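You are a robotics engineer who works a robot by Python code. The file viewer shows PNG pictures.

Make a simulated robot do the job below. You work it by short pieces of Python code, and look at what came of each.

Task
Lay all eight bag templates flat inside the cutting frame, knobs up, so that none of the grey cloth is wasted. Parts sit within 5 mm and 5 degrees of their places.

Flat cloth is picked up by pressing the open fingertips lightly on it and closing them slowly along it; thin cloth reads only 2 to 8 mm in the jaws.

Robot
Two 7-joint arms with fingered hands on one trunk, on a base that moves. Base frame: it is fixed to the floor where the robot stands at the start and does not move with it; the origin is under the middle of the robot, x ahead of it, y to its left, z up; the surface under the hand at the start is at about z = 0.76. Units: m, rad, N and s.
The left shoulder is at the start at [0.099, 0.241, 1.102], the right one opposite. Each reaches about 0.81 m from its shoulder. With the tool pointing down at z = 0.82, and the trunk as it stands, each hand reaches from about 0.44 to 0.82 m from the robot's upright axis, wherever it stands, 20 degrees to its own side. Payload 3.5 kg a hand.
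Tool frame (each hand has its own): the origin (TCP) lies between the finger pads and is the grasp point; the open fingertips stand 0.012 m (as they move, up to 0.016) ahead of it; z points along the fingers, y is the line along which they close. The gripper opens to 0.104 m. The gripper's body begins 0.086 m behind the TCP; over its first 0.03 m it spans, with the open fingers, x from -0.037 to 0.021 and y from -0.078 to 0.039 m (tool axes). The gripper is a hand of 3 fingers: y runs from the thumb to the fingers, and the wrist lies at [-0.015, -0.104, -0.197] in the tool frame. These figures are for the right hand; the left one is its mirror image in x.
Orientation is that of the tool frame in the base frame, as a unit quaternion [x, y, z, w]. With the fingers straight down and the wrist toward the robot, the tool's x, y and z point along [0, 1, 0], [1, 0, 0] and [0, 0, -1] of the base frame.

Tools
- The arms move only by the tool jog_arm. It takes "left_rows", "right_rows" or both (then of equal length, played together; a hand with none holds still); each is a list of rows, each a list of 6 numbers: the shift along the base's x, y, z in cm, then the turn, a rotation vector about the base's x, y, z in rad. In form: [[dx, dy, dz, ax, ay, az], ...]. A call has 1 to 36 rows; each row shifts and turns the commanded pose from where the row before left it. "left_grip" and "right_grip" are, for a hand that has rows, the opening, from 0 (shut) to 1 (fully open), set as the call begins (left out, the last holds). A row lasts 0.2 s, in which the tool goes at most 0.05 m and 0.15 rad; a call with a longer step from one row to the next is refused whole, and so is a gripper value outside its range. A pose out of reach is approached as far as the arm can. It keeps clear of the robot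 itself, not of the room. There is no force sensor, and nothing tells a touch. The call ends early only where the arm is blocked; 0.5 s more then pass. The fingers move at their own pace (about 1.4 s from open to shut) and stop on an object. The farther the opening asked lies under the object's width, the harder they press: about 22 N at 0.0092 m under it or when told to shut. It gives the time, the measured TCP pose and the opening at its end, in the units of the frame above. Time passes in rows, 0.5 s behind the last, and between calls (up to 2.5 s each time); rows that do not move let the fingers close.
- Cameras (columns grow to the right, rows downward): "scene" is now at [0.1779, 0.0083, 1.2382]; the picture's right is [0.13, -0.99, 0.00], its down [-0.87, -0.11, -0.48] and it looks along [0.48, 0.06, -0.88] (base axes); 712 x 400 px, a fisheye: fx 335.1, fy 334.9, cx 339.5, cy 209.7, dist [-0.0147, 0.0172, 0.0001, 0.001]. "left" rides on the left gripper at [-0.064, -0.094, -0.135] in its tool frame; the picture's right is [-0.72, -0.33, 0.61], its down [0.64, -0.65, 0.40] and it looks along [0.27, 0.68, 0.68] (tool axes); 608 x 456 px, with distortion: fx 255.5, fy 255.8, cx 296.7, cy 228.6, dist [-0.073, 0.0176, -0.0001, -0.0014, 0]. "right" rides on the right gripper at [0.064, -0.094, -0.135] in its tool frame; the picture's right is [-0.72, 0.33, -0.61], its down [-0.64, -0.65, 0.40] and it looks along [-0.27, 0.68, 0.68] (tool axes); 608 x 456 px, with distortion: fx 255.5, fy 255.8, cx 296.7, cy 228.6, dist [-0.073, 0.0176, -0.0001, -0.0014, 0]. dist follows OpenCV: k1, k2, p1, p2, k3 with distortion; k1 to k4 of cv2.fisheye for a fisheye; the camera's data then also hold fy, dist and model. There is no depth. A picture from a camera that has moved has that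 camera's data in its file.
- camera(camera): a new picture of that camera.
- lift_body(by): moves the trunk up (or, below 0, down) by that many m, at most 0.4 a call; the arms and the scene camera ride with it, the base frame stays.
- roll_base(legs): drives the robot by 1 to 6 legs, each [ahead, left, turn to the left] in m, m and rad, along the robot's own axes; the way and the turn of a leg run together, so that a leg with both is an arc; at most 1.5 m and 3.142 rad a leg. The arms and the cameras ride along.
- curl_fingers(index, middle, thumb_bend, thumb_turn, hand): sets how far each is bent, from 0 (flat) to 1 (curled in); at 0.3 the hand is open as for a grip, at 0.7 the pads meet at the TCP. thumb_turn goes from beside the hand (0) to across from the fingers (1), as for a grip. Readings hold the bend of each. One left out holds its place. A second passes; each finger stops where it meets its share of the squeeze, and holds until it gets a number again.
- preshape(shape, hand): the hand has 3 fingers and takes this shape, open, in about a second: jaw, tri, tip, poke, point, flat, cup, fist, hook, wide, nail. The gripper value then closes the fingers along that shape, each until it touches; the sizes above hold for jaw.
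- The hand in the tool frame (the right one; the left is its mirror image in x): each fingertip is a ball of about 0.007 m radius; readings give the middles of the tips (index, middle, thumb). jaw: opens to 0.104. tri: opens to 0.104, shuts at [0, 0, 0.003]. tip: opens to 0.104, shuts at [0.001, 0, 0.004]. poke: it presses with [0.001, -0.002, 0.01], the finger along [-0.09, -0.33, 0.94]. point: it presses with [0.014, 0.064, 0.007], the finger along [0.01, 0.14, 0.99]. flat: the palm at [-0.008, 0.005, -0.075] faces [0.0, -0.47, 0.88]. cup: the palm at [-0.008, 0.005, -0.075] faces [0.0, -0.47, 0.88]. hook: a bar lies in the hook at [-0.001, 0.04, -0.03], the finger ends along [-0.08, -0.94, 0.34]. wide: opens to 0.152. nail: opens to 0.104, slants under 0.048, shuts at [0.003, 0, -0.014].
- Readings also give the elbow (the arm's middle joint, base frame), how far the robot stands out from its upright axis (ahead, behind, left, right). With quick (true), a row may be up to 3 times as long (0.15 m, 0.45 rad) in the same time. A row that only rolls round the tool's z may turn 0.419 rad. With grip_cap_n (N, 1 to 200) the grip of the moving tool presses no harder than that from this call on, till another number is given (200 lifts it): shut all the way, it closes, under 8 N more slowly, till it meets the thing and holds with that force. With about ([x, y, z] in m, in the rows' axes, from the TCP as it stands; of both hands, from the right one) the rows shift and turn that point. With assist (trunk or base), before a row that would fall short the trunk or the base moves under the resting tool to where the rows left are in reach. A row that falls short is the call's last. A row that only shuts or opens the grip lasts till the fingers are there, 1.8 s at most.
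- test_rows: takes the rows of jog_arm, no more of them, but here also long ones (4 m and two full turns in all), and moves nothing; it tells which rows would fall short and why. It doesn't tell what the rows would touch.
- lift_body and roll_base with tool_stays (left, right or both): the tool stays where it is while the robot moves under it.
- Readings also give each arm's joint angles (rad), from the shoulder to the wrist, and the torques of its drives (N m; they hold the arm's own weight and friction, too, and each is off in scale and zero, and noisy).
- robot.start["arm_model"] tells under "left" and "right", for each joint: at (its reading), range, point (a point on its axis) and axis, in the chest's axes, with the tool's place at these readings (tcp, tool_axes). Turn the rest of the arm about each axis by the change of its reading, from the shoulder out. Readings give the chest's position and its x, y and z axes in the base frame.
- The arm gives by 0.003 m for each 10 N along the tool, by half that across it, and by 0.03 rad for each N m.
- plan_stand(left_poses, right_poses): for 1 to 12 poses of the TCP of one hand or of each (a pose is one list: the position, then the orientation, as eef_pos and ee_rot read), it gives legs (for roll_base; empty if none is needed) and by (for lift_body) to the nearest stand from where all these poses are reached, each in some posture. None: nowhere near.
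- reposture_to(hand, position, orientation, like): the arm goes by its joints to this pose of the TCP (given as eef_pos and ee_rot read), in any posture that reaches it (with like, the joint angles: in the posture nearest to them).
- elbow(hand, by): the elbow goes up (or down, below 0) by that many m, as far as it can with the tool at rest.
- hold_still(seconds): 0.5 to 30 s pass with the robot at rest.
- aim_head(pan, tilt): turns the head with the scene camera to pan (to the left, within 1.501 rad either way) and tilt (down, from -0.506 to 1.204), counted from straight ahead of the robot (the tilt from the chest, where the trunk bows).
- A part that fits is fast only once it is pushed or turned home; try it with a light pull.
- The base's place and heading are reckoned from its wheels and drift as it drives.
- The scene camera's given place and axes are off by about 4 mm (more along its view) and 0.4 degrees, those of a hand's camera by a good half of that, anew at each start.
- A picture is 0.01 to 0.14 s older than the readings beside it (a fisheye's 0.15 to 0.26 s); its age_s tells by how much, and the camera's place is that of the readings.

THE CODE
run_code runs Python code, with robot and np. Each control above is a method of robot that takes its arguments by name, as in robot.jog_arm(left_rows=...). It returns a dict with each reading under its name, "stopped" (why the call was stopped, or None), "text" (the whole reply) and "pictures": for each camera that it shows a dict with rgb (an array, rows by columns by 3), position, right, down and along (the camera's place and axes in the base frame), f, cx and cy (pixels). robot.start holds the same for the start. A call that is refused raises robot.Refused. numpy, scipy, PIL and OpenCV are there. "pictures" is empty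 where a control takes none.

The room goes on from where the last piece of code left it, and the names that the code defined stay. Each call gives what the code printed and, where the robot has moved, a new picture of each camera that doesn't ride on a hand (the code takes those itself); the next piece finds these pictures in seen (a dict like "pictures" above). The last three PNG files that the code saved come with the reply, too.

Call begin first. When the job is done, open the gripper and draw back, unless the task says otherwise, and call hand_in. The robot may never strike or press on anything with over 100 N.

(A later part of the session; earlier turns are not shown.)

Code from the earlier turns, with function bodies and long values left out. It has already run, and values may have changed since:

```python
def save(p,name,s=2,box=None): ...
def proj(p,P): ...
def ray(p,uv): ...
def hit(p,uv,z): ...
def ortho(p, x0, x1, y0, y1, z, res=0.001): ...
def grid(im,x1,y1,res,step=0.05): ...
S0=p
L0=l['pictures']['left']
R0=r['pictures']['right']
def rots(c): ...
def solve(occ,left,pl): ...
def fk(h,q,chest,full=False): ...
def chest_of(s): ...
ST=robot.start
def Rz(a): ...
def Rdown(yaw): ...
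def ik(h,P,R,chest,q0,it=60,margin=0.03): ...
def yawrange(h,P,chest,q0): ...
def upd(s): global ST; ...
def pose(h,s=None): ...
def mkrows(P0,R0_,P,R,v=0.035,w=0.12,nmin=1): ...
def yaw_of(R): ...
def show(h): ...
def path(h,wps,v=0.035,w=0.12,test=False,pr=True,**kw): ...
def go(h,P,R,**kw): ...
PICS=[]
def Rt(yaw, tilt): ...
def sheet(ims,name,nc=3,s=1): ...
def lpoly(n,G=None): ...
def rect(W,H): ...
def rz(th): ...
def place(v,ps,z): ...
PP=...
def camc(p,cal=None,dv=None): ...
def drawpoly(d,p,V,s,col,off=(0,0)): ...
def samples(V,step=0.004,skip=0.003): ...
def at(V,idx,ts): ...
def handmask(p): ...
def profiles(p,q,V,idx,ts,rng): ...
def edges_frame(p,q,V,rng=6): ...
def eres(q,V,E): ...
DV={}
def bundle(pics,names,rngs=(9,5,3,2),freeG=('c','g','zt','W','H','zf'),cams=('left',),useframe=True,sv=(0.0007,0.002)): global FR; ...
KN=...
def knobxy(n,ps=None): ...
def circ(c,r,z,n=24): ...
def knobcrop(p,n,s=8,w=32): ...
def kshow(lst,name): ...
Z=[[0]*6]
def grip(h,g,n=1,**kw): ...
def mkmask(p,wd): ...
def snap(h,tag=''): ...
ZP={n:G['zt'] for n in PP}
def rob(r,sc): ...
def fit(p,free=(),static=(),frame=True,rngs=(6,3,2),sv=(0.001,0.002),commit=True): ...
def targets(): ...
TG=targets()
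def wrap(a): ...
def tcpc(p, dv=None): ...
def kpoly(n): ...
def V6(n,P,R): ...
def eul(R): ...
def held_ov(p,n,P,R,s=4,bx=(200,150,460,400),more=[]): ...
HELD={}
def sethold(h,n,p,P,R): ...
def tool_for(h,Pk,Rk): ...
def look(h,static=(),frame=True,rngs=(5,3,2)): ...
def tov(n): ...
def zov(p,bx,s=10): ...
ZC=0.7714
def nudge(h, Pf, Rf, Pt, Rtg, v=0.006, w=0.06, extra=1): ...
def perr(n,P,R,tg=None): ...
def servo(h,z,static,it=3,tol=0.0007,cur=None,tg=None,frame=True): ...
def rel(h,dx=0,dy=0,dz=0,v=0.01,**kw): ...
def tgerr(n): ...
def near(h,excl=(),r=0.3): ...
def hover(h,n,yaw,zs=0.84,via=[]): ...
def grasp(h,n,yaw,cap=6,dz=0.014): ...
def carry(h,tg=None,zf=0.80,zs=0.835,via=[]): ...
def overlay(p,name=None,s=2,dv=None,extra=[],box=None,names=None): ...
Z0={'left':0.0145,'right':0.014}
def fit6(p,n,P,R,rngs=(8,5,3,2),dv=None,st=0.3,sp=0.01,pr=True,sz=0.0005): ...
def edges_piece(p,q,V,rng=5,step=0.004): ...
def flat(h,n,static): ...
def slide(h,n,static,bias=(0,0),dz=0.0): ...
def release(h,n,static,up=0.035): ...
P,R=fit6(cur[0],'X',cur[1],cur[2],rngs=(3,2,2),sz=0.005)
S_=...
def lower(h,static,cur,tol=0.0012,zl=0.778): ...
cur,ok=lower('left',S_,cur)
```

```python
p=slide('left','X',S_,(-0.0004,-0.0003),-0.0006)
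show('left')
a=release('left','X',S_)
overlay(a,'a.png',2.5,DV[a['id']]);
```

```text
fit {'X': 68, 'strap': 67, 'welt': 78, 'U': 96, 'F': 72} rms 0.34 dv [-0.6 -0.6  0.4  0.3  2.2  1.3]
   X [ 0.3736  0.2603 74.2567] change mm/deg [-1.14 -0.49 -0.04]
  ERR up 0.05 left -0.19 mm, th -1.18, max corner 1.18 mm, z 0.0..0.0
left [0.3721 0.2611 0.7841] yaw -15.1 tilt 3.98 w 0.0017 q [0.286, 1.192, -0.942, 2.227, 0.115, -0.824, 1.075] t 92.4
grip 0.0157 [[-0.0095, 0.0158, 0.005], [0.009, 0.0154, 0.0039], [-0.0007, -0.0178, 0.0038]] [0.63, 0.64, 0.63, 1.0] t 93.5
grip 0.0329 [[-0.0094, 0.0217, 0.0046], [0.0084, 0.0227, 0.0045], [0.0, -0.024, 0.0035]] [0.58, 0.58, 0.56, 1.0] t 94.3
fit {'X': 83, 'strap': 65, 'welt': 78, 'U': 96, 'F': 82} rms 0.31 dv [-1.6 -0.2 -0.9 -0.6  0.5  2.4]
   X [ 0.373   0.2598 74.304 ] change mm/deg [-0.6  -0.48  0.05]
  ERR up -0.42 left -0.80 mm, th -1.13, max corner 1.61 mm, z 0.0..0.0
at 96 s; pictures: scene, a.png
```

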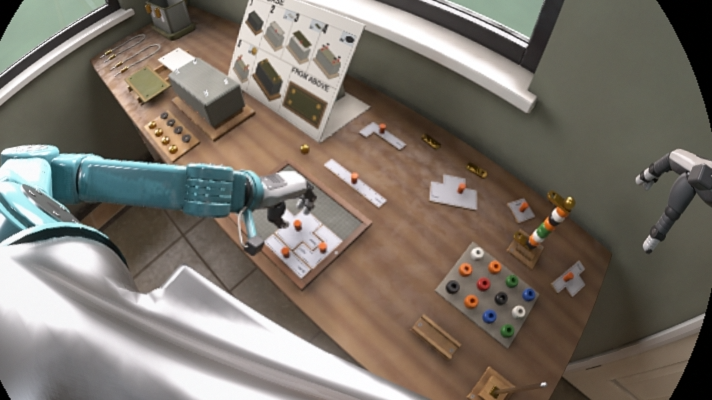

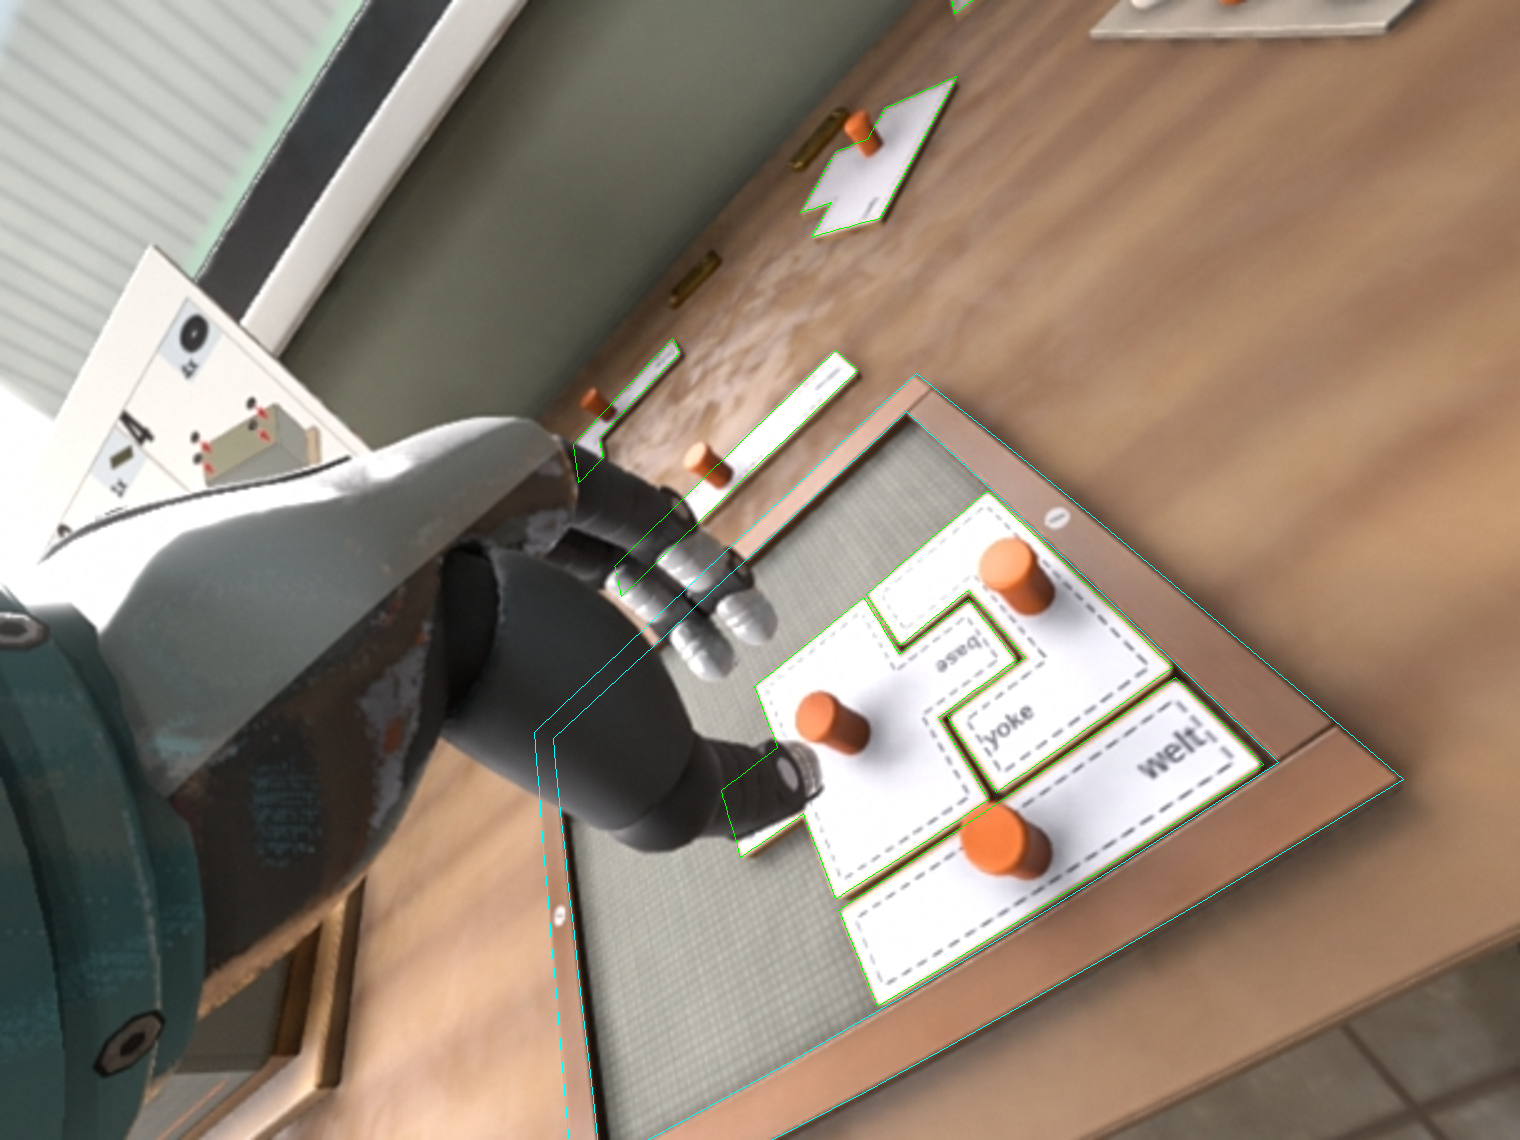

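```python
for k_,x in (('s0',S0),('l0',L0),('r0',R0)): x['id']=k_
S0['cam']='scene';L0['cam']='left';R0['cam']='right'
def tri(obs):
    A=np.zeros((3,3));b=np.zeros(3);rs=[]
    for p,uv in obs:
        q=camc(p,dv=DV.get(p['id']));d=ray(q,uv)[0];M=np.eye(3)-np.outer(d,d);A+=M;b+=M@q['position'];rs.append((M,q['position']))
    X=np.linalg.solve(A,b);return X.round(4),[round(float(np.linalg.norm(M@(X-o))),4) for M,o in rs]
pX=[x for x in PICS if x['cam']=='left' and abs(x['tcp'][0][0]-0.3329)<0.001][0]
print('tower ball',tri([(S0,(1263/2.5,236/2.5)),(R0,(487/2,357/2)),(pX,(272/2,131/2))]))
print('tower tab',tri([(S0,(1195/2.5,230/2.5)),(R0,(420/2,300/2)),(pX,(260/2,193/2))]))
print('sill front top corner',tri([(S0,(1072/2.5,12/2.5)),(R0,(505/2,52/2)),(PICS[3],(275/2.5,232/2.5))]))
print('sill front low corner',tri([(S0,(1066/2.5,40/2.5)),(R0,(497/2,88/2)),(PICS[3],(312/2.5,260/2.5))]))
print('sign top corner',tri([(PICS[0],(97/2,100/2)),(a,(152/2.5,247/2.5))]))
print('rod top',hit(S0,[(1385/2.5,778/2.5)],0.92))
```

```text
tower ball (array([ 0.559 , -0.1876,  0.9442]), [0.0002, 0.001, 0.0012])
tower tab (array([ 0.5694, -0.1481,  0.9313]), [0.0018, 0.0002, 0.0017])
sill front top corner (array([ 0.7421, -0.0731,  0.9764]), [0.0042, 0.0039, 0.0026])
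sill front low corner (array([ 0.7499, -0.0756,  0.9505]), [0.0019, 0.0015, 0.0017])
sign top corner (array([0.7415, 0.3093, 1.0243]), [0.0004, 0.0004])
rod top [[ 0.2544852 -0.2185755  0.92     ]]
at 96 s; pictures: none, as the robot has not moved
```

```python
print(go('left',[*knobxy('body'),0.78],Rt(-15,0),test=True))
a=hover('left','body',-15,zs=0.83);overlay(a,'a.png',2,DV[a['id']]);
```

```text
every row is in reach
left fingertips at the last pose, as now bent (base frame): [[0.645, -0.018, 0.776], [0.651, -0.001, 0.776], [0.604, 0.002, 0.777]]
grip 0.0388 [[-0.0077, 0.0258, 0.004], [0.0075, 0.0263, 0.0035], [-0.0002, -0.0272, 0.0028]] [0.55, 0.55, 0.55, 1.0] t 96.1
left [ 0.6251 -0.0034  0.8109] yaw -15.2 tilt 0.32 w 0.0396 q [1.058, 0.014, -1.051, 0.962, 0.41, -0.997, 0.627] t 99.5
   err mm [-1.2 -1.  -0.7] deg 0.38
fit {'body': 97, 'L': 78, 'sq': 58} rms 0.22 dv [-0.9  0.   0.1  1.1 -0.3 -0.8]
   body [6.22300e-01 1.18000e-02 1.61764e+01] change mm/deg [-0.06  0.71  0.04]
at 100 s; pictures: scene, a.png
```

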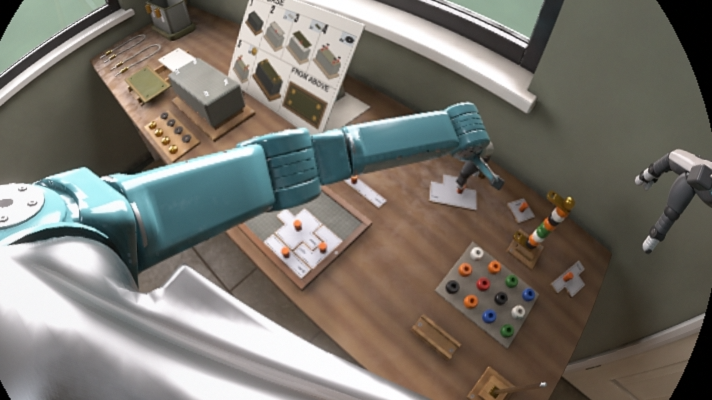

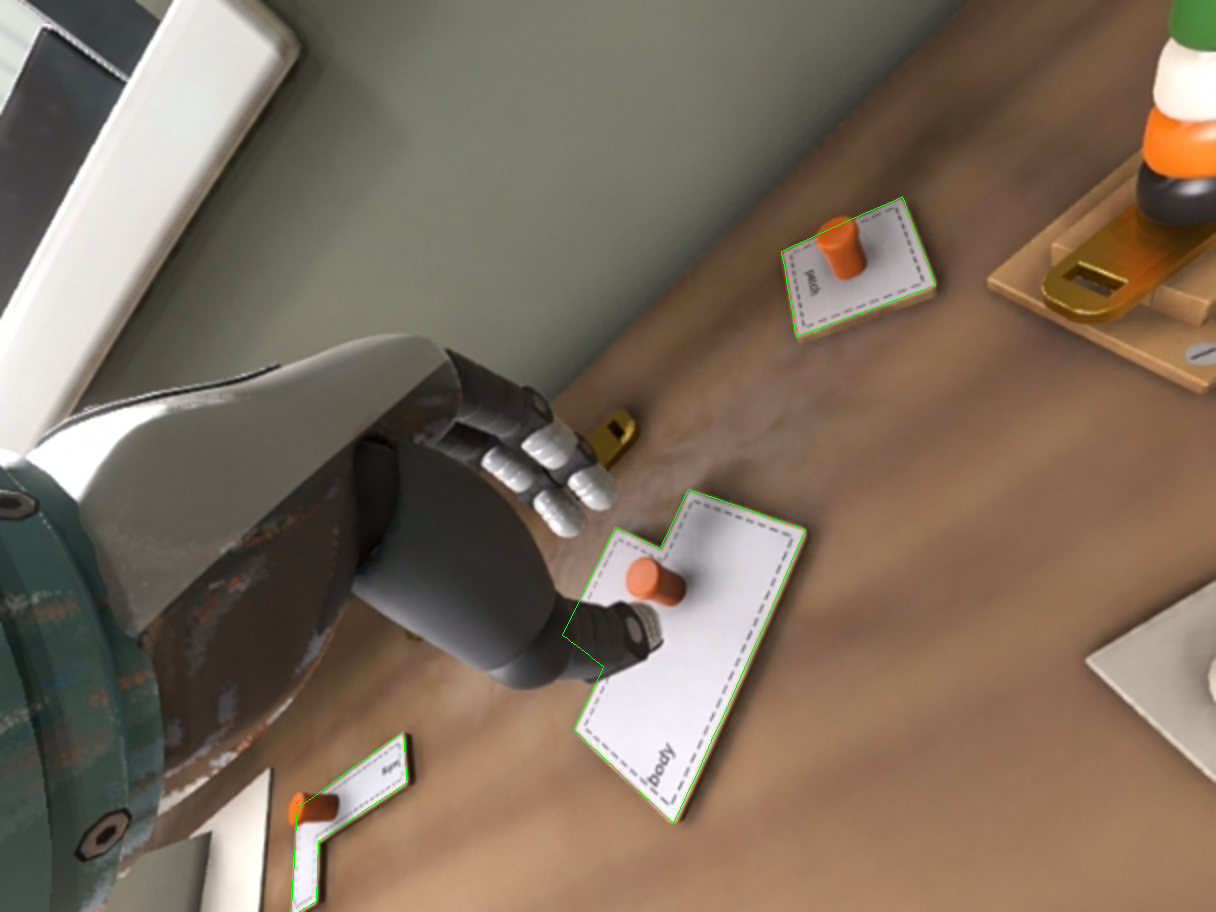

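```python
def grasp(h,n,yaw,cap=8,dz=0.0145,settle=1.5):
    R2=Rt(yaw,0);zt=ZP[n];p=PICS[-1];tp,tR=tcpc(p)
    upd(robot.jog_arm(**{h+'_rows':mkrows(tp,tR,[*knobxy(n),zt+dz+0.001],R2,0.008)+Z}))
    for i in range(3):
        p=snap(h);pp=fit(p,[n],near(h,[n]),commit=False);tp,tR=tcpc(p)
        e=np.r_[knobxy(n,pp[n]),zt+dz]-tp;print('pre-grasp offset mm',np.round(e*1e3,1))
        if np.linalg.norm(e[:2])>0.005: print('too far off, not closing');return p,None,None
        if np.abs(e).max()<0.0013 or i==2:break
        upd(robot.jog_arm(**{h+'_rows':mkrows(tp,tR,tp+e*0.8,R2,0.008)+Z}))
    PP[n]=list(pp[n]);Z0[h]=tp[2]-zt
    grip(h,0.0,1,grip_cap_n=cap)
    rel(h,dz=0.02,v=0.007);upd(robot.hold_still(seconds=settle))
    p=snap(h);fit(p,[],near(h,[n]));P,R=fit6(p,n,[*knobxy(n),zt+0.02],rz(PP[n][2]),sz=0.0015);sethold(h,n,p,P,R);show(h);print(ST[h+'_fingertips'],'Z0',Z0[h])
    Z0[h]=(Z0[h]+HELD[h][1][2])/2
    return p,P,R
cur=grasp('left','body',-15)
if cur[1] is not None: save(held_ov(cur[0],'body',*cur[1:],4,(200,190,460,440)),'a.png',1)
```

```text
fit {'body': 82, 'L': 76, 'sq': 58} rms 0.25 dv [-0.1  1.  -0.2  0.8  0.9 -0.4]
   body [6.22400e-01 1.18000e-02 1.62336e+01] change mm/deg [ 0.15 -0.03  0.06]
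pre-grasp offset mm [ 1.5 -1.5 -0.7]
fit {'body': 83, 'L': 75, 'sq': 58} rms 0.23 dv [-0.8  0.5  0.2  1.  -0.3 -0.1]
   body [6.22500e-01 1.21000e-02 1.61362e+01] change mm/deg [ 0.18  0.32 -0.04]
pre-grasp offset mm [-0.3  1.3 -0.4]
fit {'body': 83, 'L': 77, 'sq': 58} rms 0.22 dv [-0.9  0.  -0.2  1.4  0.  -0.6]
   body [6.22300e-01 1.19000e-02 1.63433e+01] change mm/deg [0.03 0.07 0.17]
pre-grasp offset mm [-0.9  1.1 -0.9]
grip 0.0076 [[-0.0092, 0.0115, 0.0035], [0.0084, 0.0061, 0.0032], [0.0008, -0.0127, 0.0032]] [0.67, 0.7, 0.65, 1.0] t 103.9
fit {'L': 78, 'sq': 57} rms 0.24 dv [-0.1  0.8  0.7  0.4  0.  -1. ]
fit6 body 119 rms 0.16 foot [ 0.6279 -0.0042  0.7857] normal [0.063 0.011 0.998] tilt 3.7 th 19.76
in tool [-0.0016  0.0012  0.0145] n [ 0.021  0.059 -0.998] rel yaw 34.71
left [ 0.6269 -0.003   0.8009] yaw -15.0 tilt 0.32 w 0.0049 q [1.047, 0.0, -1.037, 0.918, 0.407, -0.965, 0.614] t 106.5
[[-0.009, 0.0102, 0.0044], [0.0081, 0.0051, 0.0042], [-0.001, -0.0123, 0.0021]] Z0 0.015395321868298506
at 106 s; pictures: scene, a.png
```

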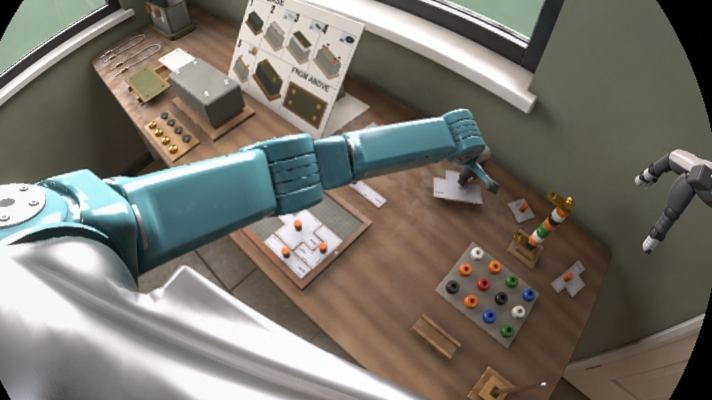

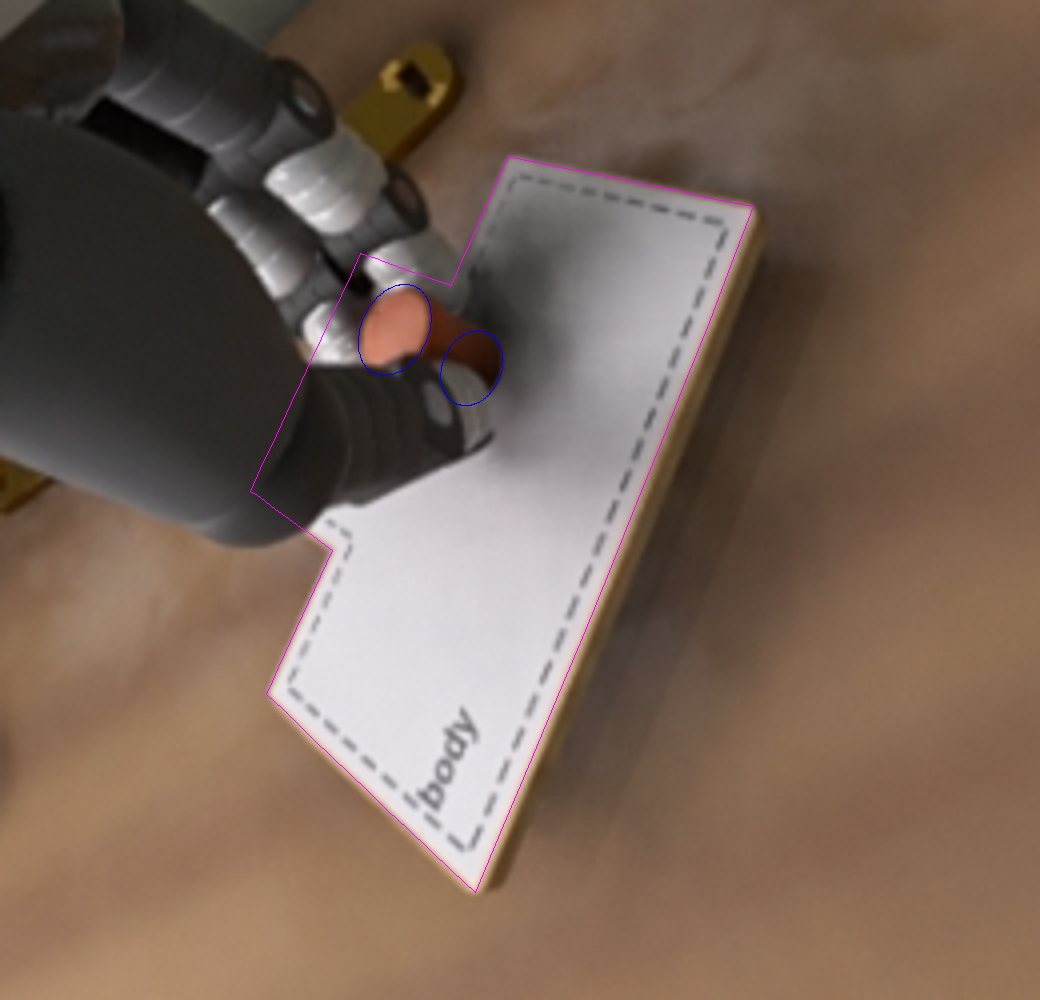

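```python
if carry('left',zf=0.80,zs=0.84):
    S_=['strap','welt','U','X']
    cur=look('left',S_,rngs=(8,5,3,2));perr('body',*cur[1:])
    cur=servo('left',0.781,S_,it=3,tol=0.0012,cur=cur)
    save(held_ov(cur[0],'body',*cur[1:],4,(200,190,460,440)),'a.png',1)
```

```text
left [0.3632 0.3391 0.8147] yaw -49.3 tilt 3.57 w 0.0015 q [0.494, 1.51, -1.056, 2.012, 1.644, -0.33, -0.658] t 112.1
   err mm [-0.4  1.4  0.3] deg 0.18
fit {'strap': 47, 'welt': 68, 'U': 78, 'X': 76, 'F': 64} rms 0.28 dv [-0.  -0.1 -0.2  0.6  1.   0.5]
fit6 body 99 rms 0.28 foot [0.3643 0.3367 0.8003] normal [-0.052  0.041  0.998] tilt 3.8 th -17.97
in tool [-0.0008  0.0017  0.0146] n [ 0.011 -0.008 -1.   ] rel yaw 31.33
  ERR up -0.14 left 1.47 mm, th -3.41, max corner 4.20 mm, z 24.8..31.8
fit {'strap': 56, 'welt': 69, 'U': 82, 'X': 79, 'F': 54} rms 0.33 dv [ 1.   1.3 -1.5 -0.3  1.   0.3]
fit6 body 97 rms 0.23 foot [0.3636 0.335  0.7808] normal [ 0.009 -0.023  1.   ] tilt 1.4 th -11.72
in tool [-0.0009  0.0039  0.0148] n [ 0.005  0.017 -1.   ] rel yaw 34.14
  ERR up -0.38 left -0.43 mm, th 2.85, max corner 3.80 mm, z 8.4..11.3
fit {'strap': 48, 'welt': 68, 'U': 80, 'X': 71, 'F': 56} rms 0.31 dv [ 1.1  0.  -1.   0.1  2.3  0.6]
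fit6 body 98 rms 0.22 foot [0.3635 0.3361 0.7812] normal [0.003 0.012 1.   ] tilt 0.7 th -16.06
in tool [0.0004 0.0019 0.0149] n [ 0.015  0.011 -1.   ] rel yaw 32.70
  ERR up -0.76 left 0.69 mm, th -1.50, max corner 1.83 mm, z 8.9..10.3
fit {'strap': 52, 'welt': 65, 'U': 83, 'X': 76, 'F': 51} rms 0.31 dv [ 0.5  0.1 -0.9 -0.3  2.   0.2]
fit6 body 98 rms 0.22 foot [0.3639 0.3352 0.7811] normal [ 0.011 -0.002  1.   ] tilt 0.6 th -15.20
in tool [-0.0003  0.0017  0.0149] n [ 0.013  0.015 -1.   ] rel yaw 32.03
  ERR up -0.16 left -0.16 mm, th -0.63, max corner 0.61 mm, z 9.3..10.2
at 115 s; pictures: scene, a.png
```

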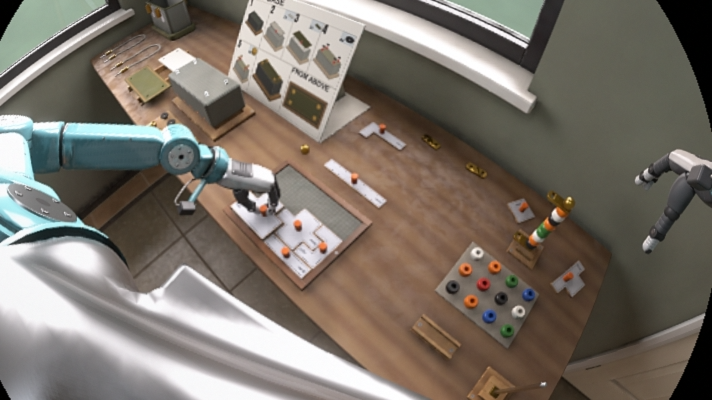

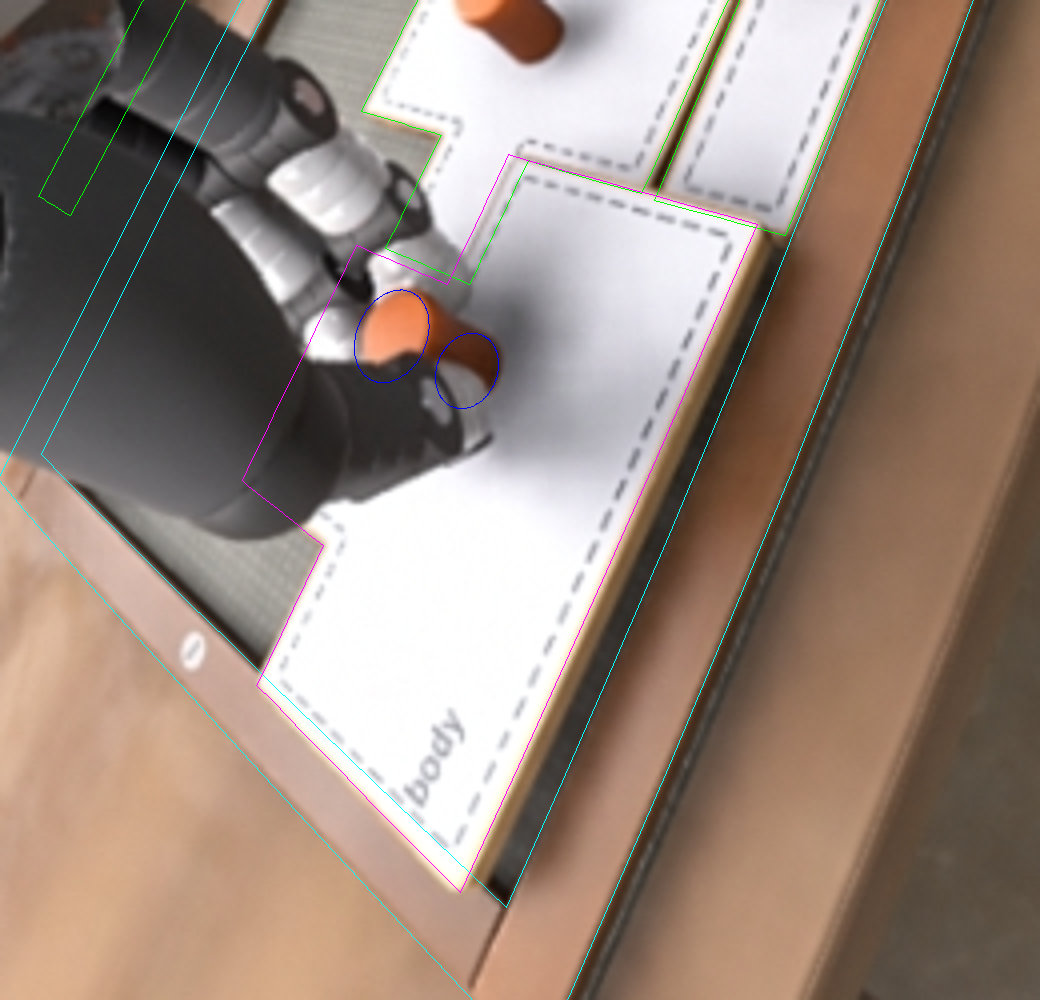

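```python
cur,ok=lower('left',S_,cur,tol=0.0013)
overlay(cur[0],'a.png',4,DV[cur[0]['id']],box=(200,190,460,440),names=[]);
```

```text
fit {'strap': 54, 'welt': 67, 'U': 83, 'X': 76, 'F': 67} rms 0.33 dv [ 0.6  0.2 -1.6 -0.1  2.5  1.3]
fit6 body 97 rms 0.21 foot [0.3633 0.3354 0.7797] normal [0.    0.059 0.998] tilt 3.4 th -15.44
in tool [-0.0005  0.0018  0.015 ] n [ 0.052 -0.025 -0.998] rel yaw 31.48
  ERR up -0.73 left -0.10 mm, th -0.88, max corner 1.39 mm, z 3.7..10.8
fit {'strap': 56, 'welt': 58, 'U': 82, 'X': 85, 'F': 64} rms 0.31 dv [-0.4  0.3 -1.6  0.8  1.1 -0. ]
fit6 body 111 rms 0.20 foot [0.3642 0.3355 0.777 ] normal [ 0.012 -0.011  1.   ] tilt 0.9 th -14.09
in tool [-0.0007 -0.0001  0.015 ] n [ 0.057 -0.013 -0.998] rel yaw 31.70
  ERR up 0.07 left 0.27 mm, th 0.47, max corner 0.61 mm, z 4.9..6.7
  ERR up 0.07 left 0.27 mm, th 0.47, max corner 0.61 mm, z 4.9..6.7
fit {'strap': 56, 'welt': 71, 'U': 81, 'X': 89, 'F': 73} rms 0.34 dv [-0.   1.1 -1.2  0.7 -0.3 -0.6]
fit6 body 119 rms 0.22 foot [0.3639 0.3346 0.771 ] normal [ 0.012 -0.018  1.   ] tilt 1.3 th -13.17
in tool [-0.0019  0.0008  0.0147] n [ 0.058  0.013 -0.998] rel yaw 33.04
  ERR up 0.01 left -0.66 mm, th 1.39, max corner 1.68 mm, z -1.2..1.3
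left [0.3649 0.3346 0.7853] yaw -46.3 tilt 3.60 w 0.0048 q [0.475, 1.426, -1.066, 2.007, 1.154, -0.375, -0.208] t 116.7
fit {'body': 80, 'strap': 56, 'welt': 70, 'U': 81, 'X': 89, 'F': 73} rms 0.33 dv [ 0.   1.2 -1.1  1.  -0.5 -0.7]
   body [  0.3674   0.3484 -13.5614] change mm/deg [-0.21 -0.42  1.  ]
  ERR up 0.14 left -0.46 mm, th 1.00, max corner 1.18 mm, z 0.0..0.0
at 117 s; pictures: scene, a.png
```

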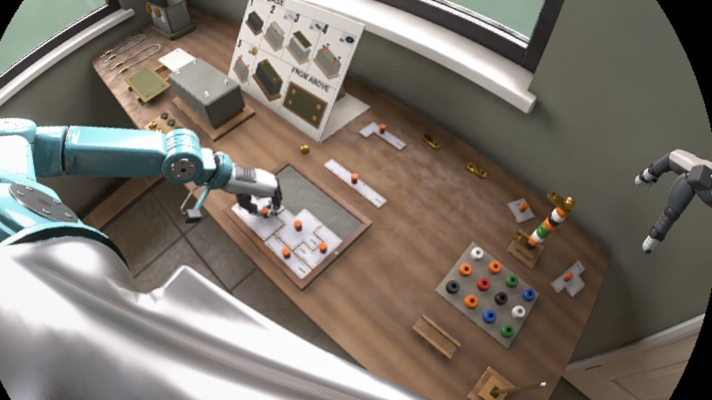

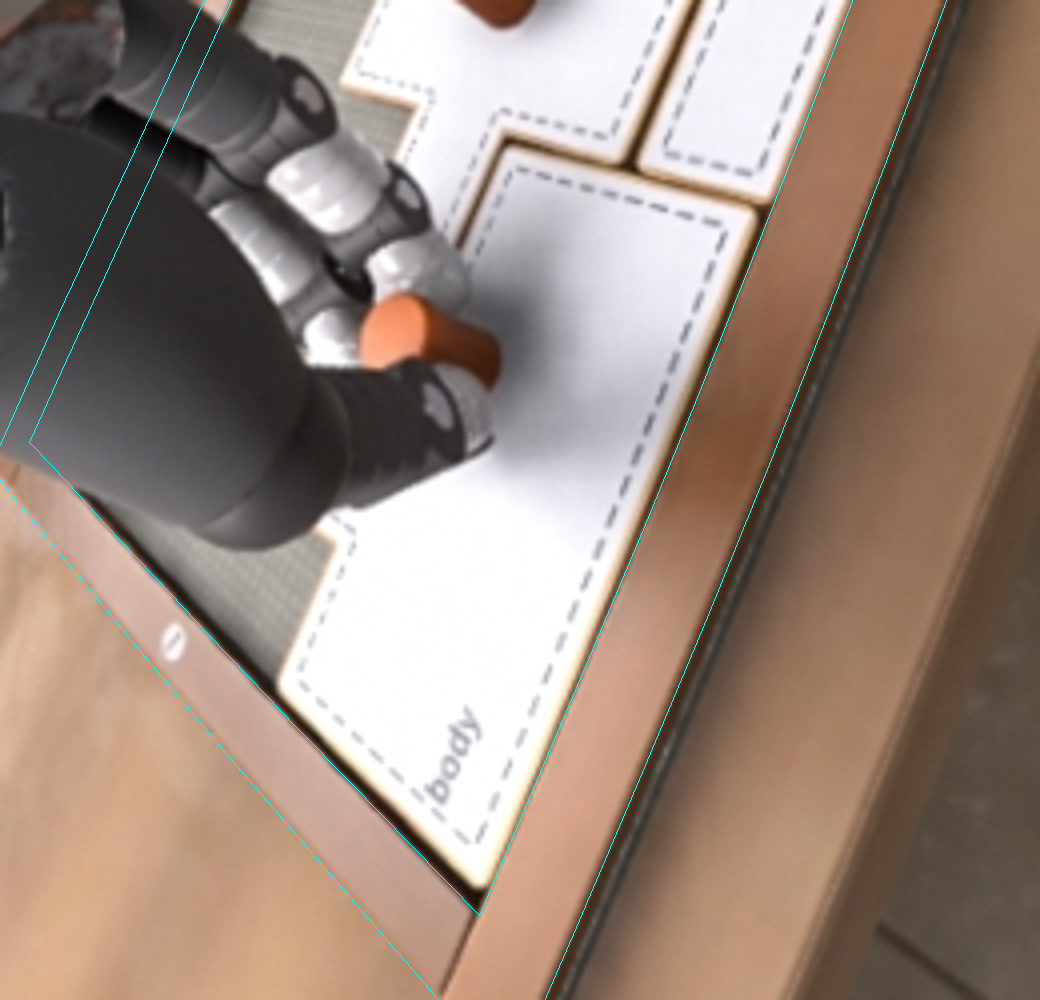

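```python
p=slide('left','body',S_,(-0.0005,0.0004),0.0)
a=release('left','body',S_)
go('left',[0.40,0.33,0.88],Rt(-20,20))
b=snap('left');IN=['welt','U','X','body'];fit(b,IN,['strap','L'],rngs=(3,2,2))
for n in IN: tgerr(n)
save(b,'a.png',2.5)
```

```text
fit {'body': 80, 'strap': 54, 'welt': 62, 'U': 82, 'X': 89, 'F': 69} rms 0.33 dv [ 0.7  0.7 -0.7  1.3  0.9  1.4]
   body [  0.367    0.3491 -13.5122] change mm/deg [-0.33  0.72  0.05]
  ERR up -0.35 left 0.16 mm, th 1.05, max corner 1.62 mm, z 0.0..0.0
grip 0.0136 [[-0.0102, 0.0151, 0.0039], [0.0095, 0.0148, 0.0037], [0.0005, -0.0166, 0.0029]] [0.63, 0.64, 0.64, 1.0] t 118.7
grip 0.0277 [[-0.0091, 0.0234, 0.0046], [0.0084, 0.0236, 0.0037], [0.0, -0.0228, 0.003]] [0.57, 0.58, 0.59, 1.0] t 119.7
fit {'body': 92, 'strap': 54, 'welt': 77, 'U': 84, 'X': 107, 'F': 61} rms 0.32 dv [-0.   1.   0.   1.   0.2  0.8]
   body [  0.3668   0.3489 -13.9591] change mm/deg [-0.19 -0.28 -0.45]
  ERR up -0.57 left -0.16 mm, th 0.61, max corner 1.30 mm, z 0.0..0.0
left [0.3992 0.3295 0.8808] yaw -20.4 tilt 19.74 w 0.0279 q [0.833, 1.264, -0.942, 2.073, 1.141, -1.225, 0.412] t 122.5
   err mm [-0.8 -0.5  0.8] deg 0.59
fit {'welt': 84, 'U': 90, 'X': 107, 'body': 106, 'strap': 110, 'L': 94, 'F': 85} rms 0.18 dv [-0.9  0.5  0.5  0.2 -0.2 -0.5]
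   welt [  0.3116   0.2469 -14.6041] change mm/deg [ 0.01 -1.25 -0.05]
   U [ 0.3587  0.2056 75.244 ] change mm/deg [ 0.02 -0.09 -0.13]
   X [ 0.3731  0.2595 74.7151] change mm/deg [ 0.12 -0.34  0.41]
   body [  0.367    0.3484 -14.0798] change mm/deg [ 0.11 -0.5  -0.12]
  ERR up -0.54 left -0.70 mm, th -0.04, max corner 0.71 mm, z 0.0..0.0
  ERR up -0.62 left -0.84 mm, th -0.19, max corner 0.98 mm, z 0.0..0.0
  ERR up -0.22 left -1.10 mm, th -0.72, max corner 1.61 mm, z 0.0..0.0
  ERR up -0.37 left -0.62 mm, th 0.49, max corner 0.97 mm, z 0.0..0.0
at 122 s; pictures: scene, a.png
```

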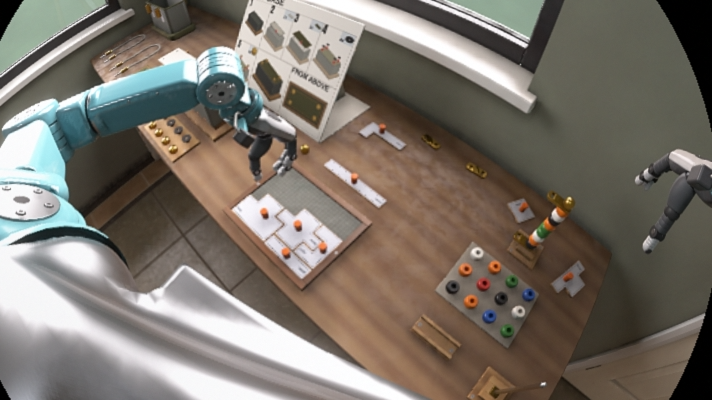

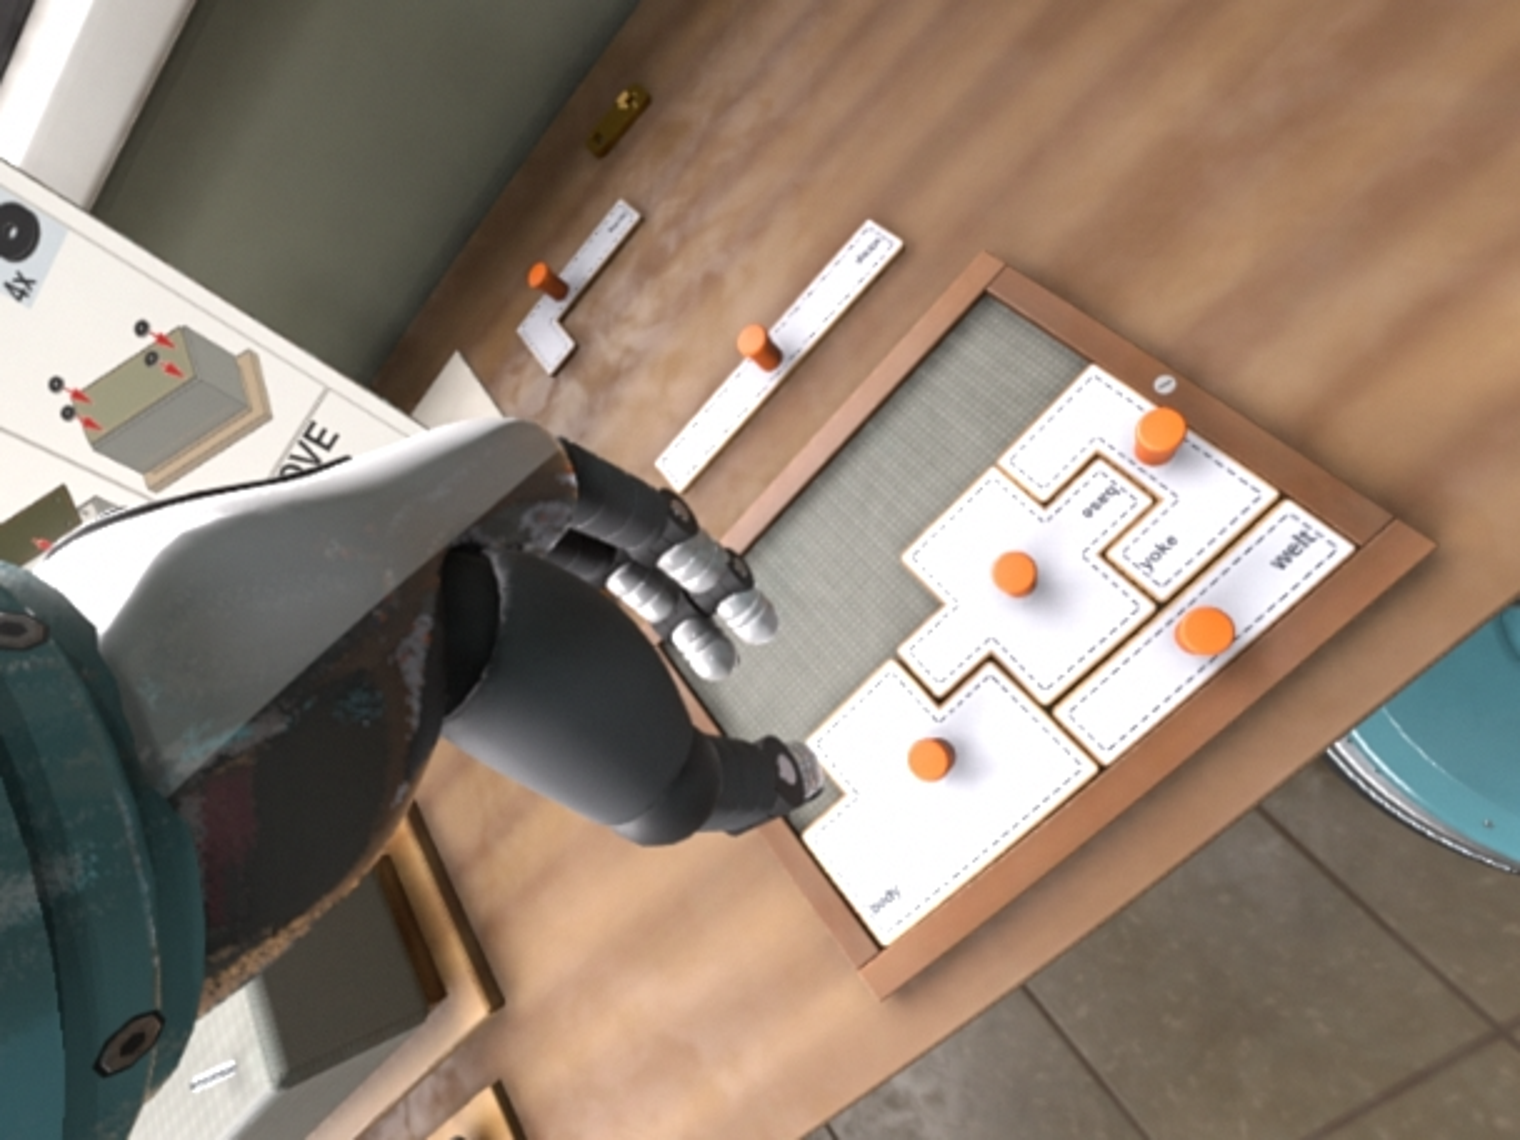

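```python
tx=path('left',[([*knobxy('L'),0.83],Rt(0,0)),([*knobxy('L'),0.779],Rt(0,0))],test=True);print(tx)
if tx.startswith('every'):
    a=hover('left','L',0,zs=0.83,via=[([0.55,0.24,0.85],Rt(-5,0))]);overlay(a,'a.png',2,DV[a['id']]);
```

```text
every row is in reach
left fingertips at the last pose, as now bent (base frame): [[0.728, 0.22, 0.773], [0.728, 0.237, 0.773], [0.682, 0.229, 0.774]]
grip 0.0366 [[-0.0088, 0.0269, 0.0037], [0.0083, 0.0263, 0.0042], [0.0007, -0.0272, 0.0023]] [0.54, 0.55, 0.56, 1.0] t 123.2
left [0.7051 0.2273 0.8095] yaw -0.1 tilt 0.51 w 0.0369 q [1.182, 0.246, -0.962, 0.606, 0.707, -0.791, 0.36] t 126.3
   err mm [ 1.2 -1.9 -2.1] deg 0.52
fit {'L': 70} rms 0.33 dv [-0.5 -0.4 -0.6  0.5 -0.4 -0.2]
   L [  0.6861   0.2195 -16.5039] change mm/deg [-0.36 -0.34  0.14]
at 126 s; pictures: scene, a.png
```

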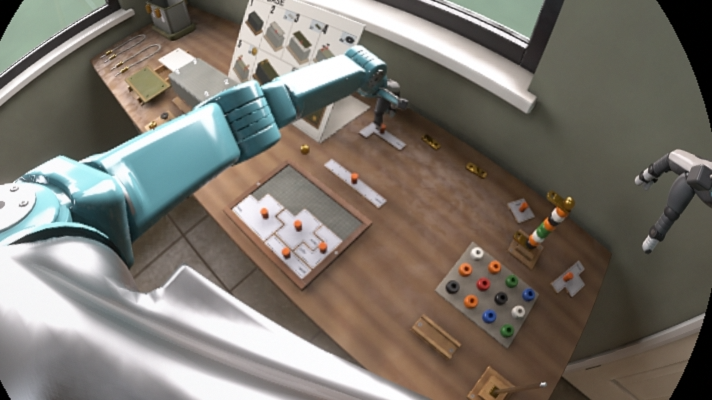

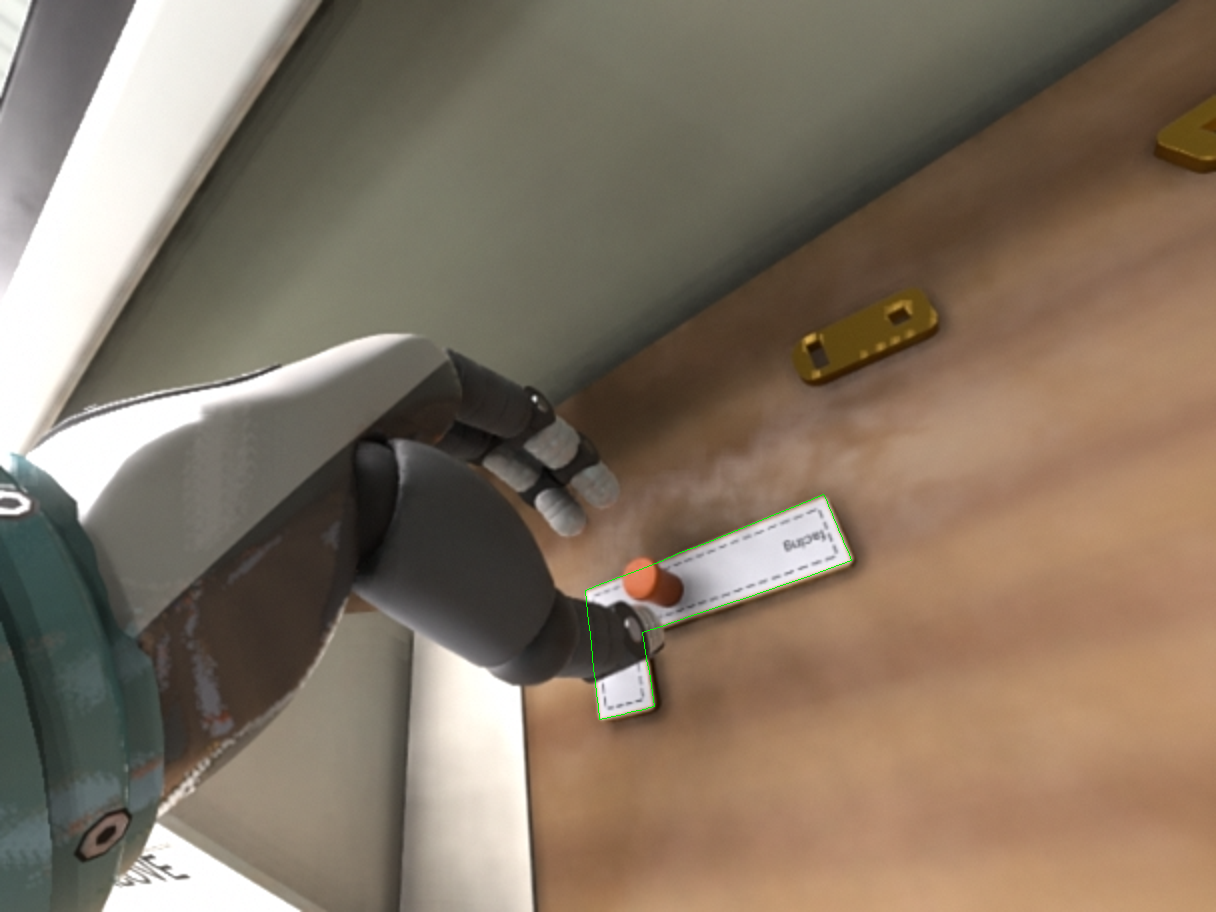

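```python
cur=grasp('left','L',0)
def stage_tg(n,kxy,th): return list(np.array(kxy)-(rz(th)@np.r_[KN[n],0])[:2])+[th]
if cur[1] is not None:
    save(held_ov(cur[0],'L',*cur[1:],3,(200,150,460,400)),'a.png',1)
    tg=stage_tg('L',(0.47,0.055),-112)
    if carry('left',tg,zf=0.785,zs=0.835,via=[([0.56,0.12,0.835],Rt(-30,0))]):
        cur=look('left',['strap','U'],rngs=(9,5,3,2));perr('L',*cur[1:],tg)
        save(held_ov(cur[0],'L',*cur[1:],2,None),'b.png',1)
```

```text
fit {'L': 60} rms 0.29 dv [-0.6 -0.4 -0.7  0.5 -0.4 -0.2]
   L [  0.6879   0.2192 -16.5888] change mm/deg [ 1.72 -0.25 -0.08]
pre-grasp offset mm [ 0.9 -0.2 -2.8]
fit {'L': 58} rms 0.32 dv [-0.8 -0.5 -0.8  0.5 -0.6 -0.2]
   L [  0.6872   0.2197 -16.5782] change mm/deg [ 1.11  0.25 -0.07]
pre-grasp offset mm [ 1.5  1.1 -0.6]
fit {'L': 62} rms 0.33 dv [-0.8 -0.5 -0.9  0.6 -0.6 -0.2]
   L [  0.6872   0.2188 -16.6428] change mm/deg [ 1.07 -0.69 -0.14]
pre-grasp offset mm [-0.3 -2.8 -0.2]
grip 0.0046 [[-0.0088, 0.0088, 0.0035], [0.0087, 0.0072, 0.0038], [0.0006, -0.0124, 0.0028]] [0.67, 0.7, 0.67, 1.0] t 130.0
fit {} rms 0.00 dv [0. 0. 0. 0. 0. 0.]
fit6 L 86 rms 0.23 foot [0.7076 0.2304 0.786 ] normal [ 0.064 -0.04   0.997] tilt 4.3 th -18.54
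in tool [-0.001   0.0026  0.0131] n [-0.043  0.067 -0.997] rel yaw -18.45
left [0.7049 0.2314 0.7991] yaw -0.1 tilt 0.23 w 0.003 q [1.171, 0.234, -0.949, 0.567, 0.696, -0.75, 0.34] t 132.6
[[-0.0092, 0.0097, 0.0048], [0.0093, 0.0061, 0.0029], [0.0009, -0.0104, 0.0032]] Z0 0.014733697378671806
left [0.4716 0.0592 0.797 ] yaw -93.1 tilt 4.36 w 0.0021 q [0.995, 0.456, -1.159, 1.328, 1.58, -1.079, -1.035] t 138.7
   err mm [-0.1  0.8 -0.9] deg 0.36
fit {'strap': 12, 'F': 11} rms 0.28 dv [ 0.8  0.1 -0.2 -0.6  0.1 -0.9]
fit6 L 90 rms 0.24 foot [0.4729 0.0564 0.7829] normal [-0.018 -0.014  1.   ] tilt 1.3 th -111.51
in tool [0.0027 0.0025 0.0138] n [-0.06   0.077 -0.995] rel yaw -18.29
  ERR up 2.49 left 2.05 mm, th 0.49, max corner 2.64 mm, z 10.4..12.8
at 139 s; pictures: scene, a.png, b.png
```

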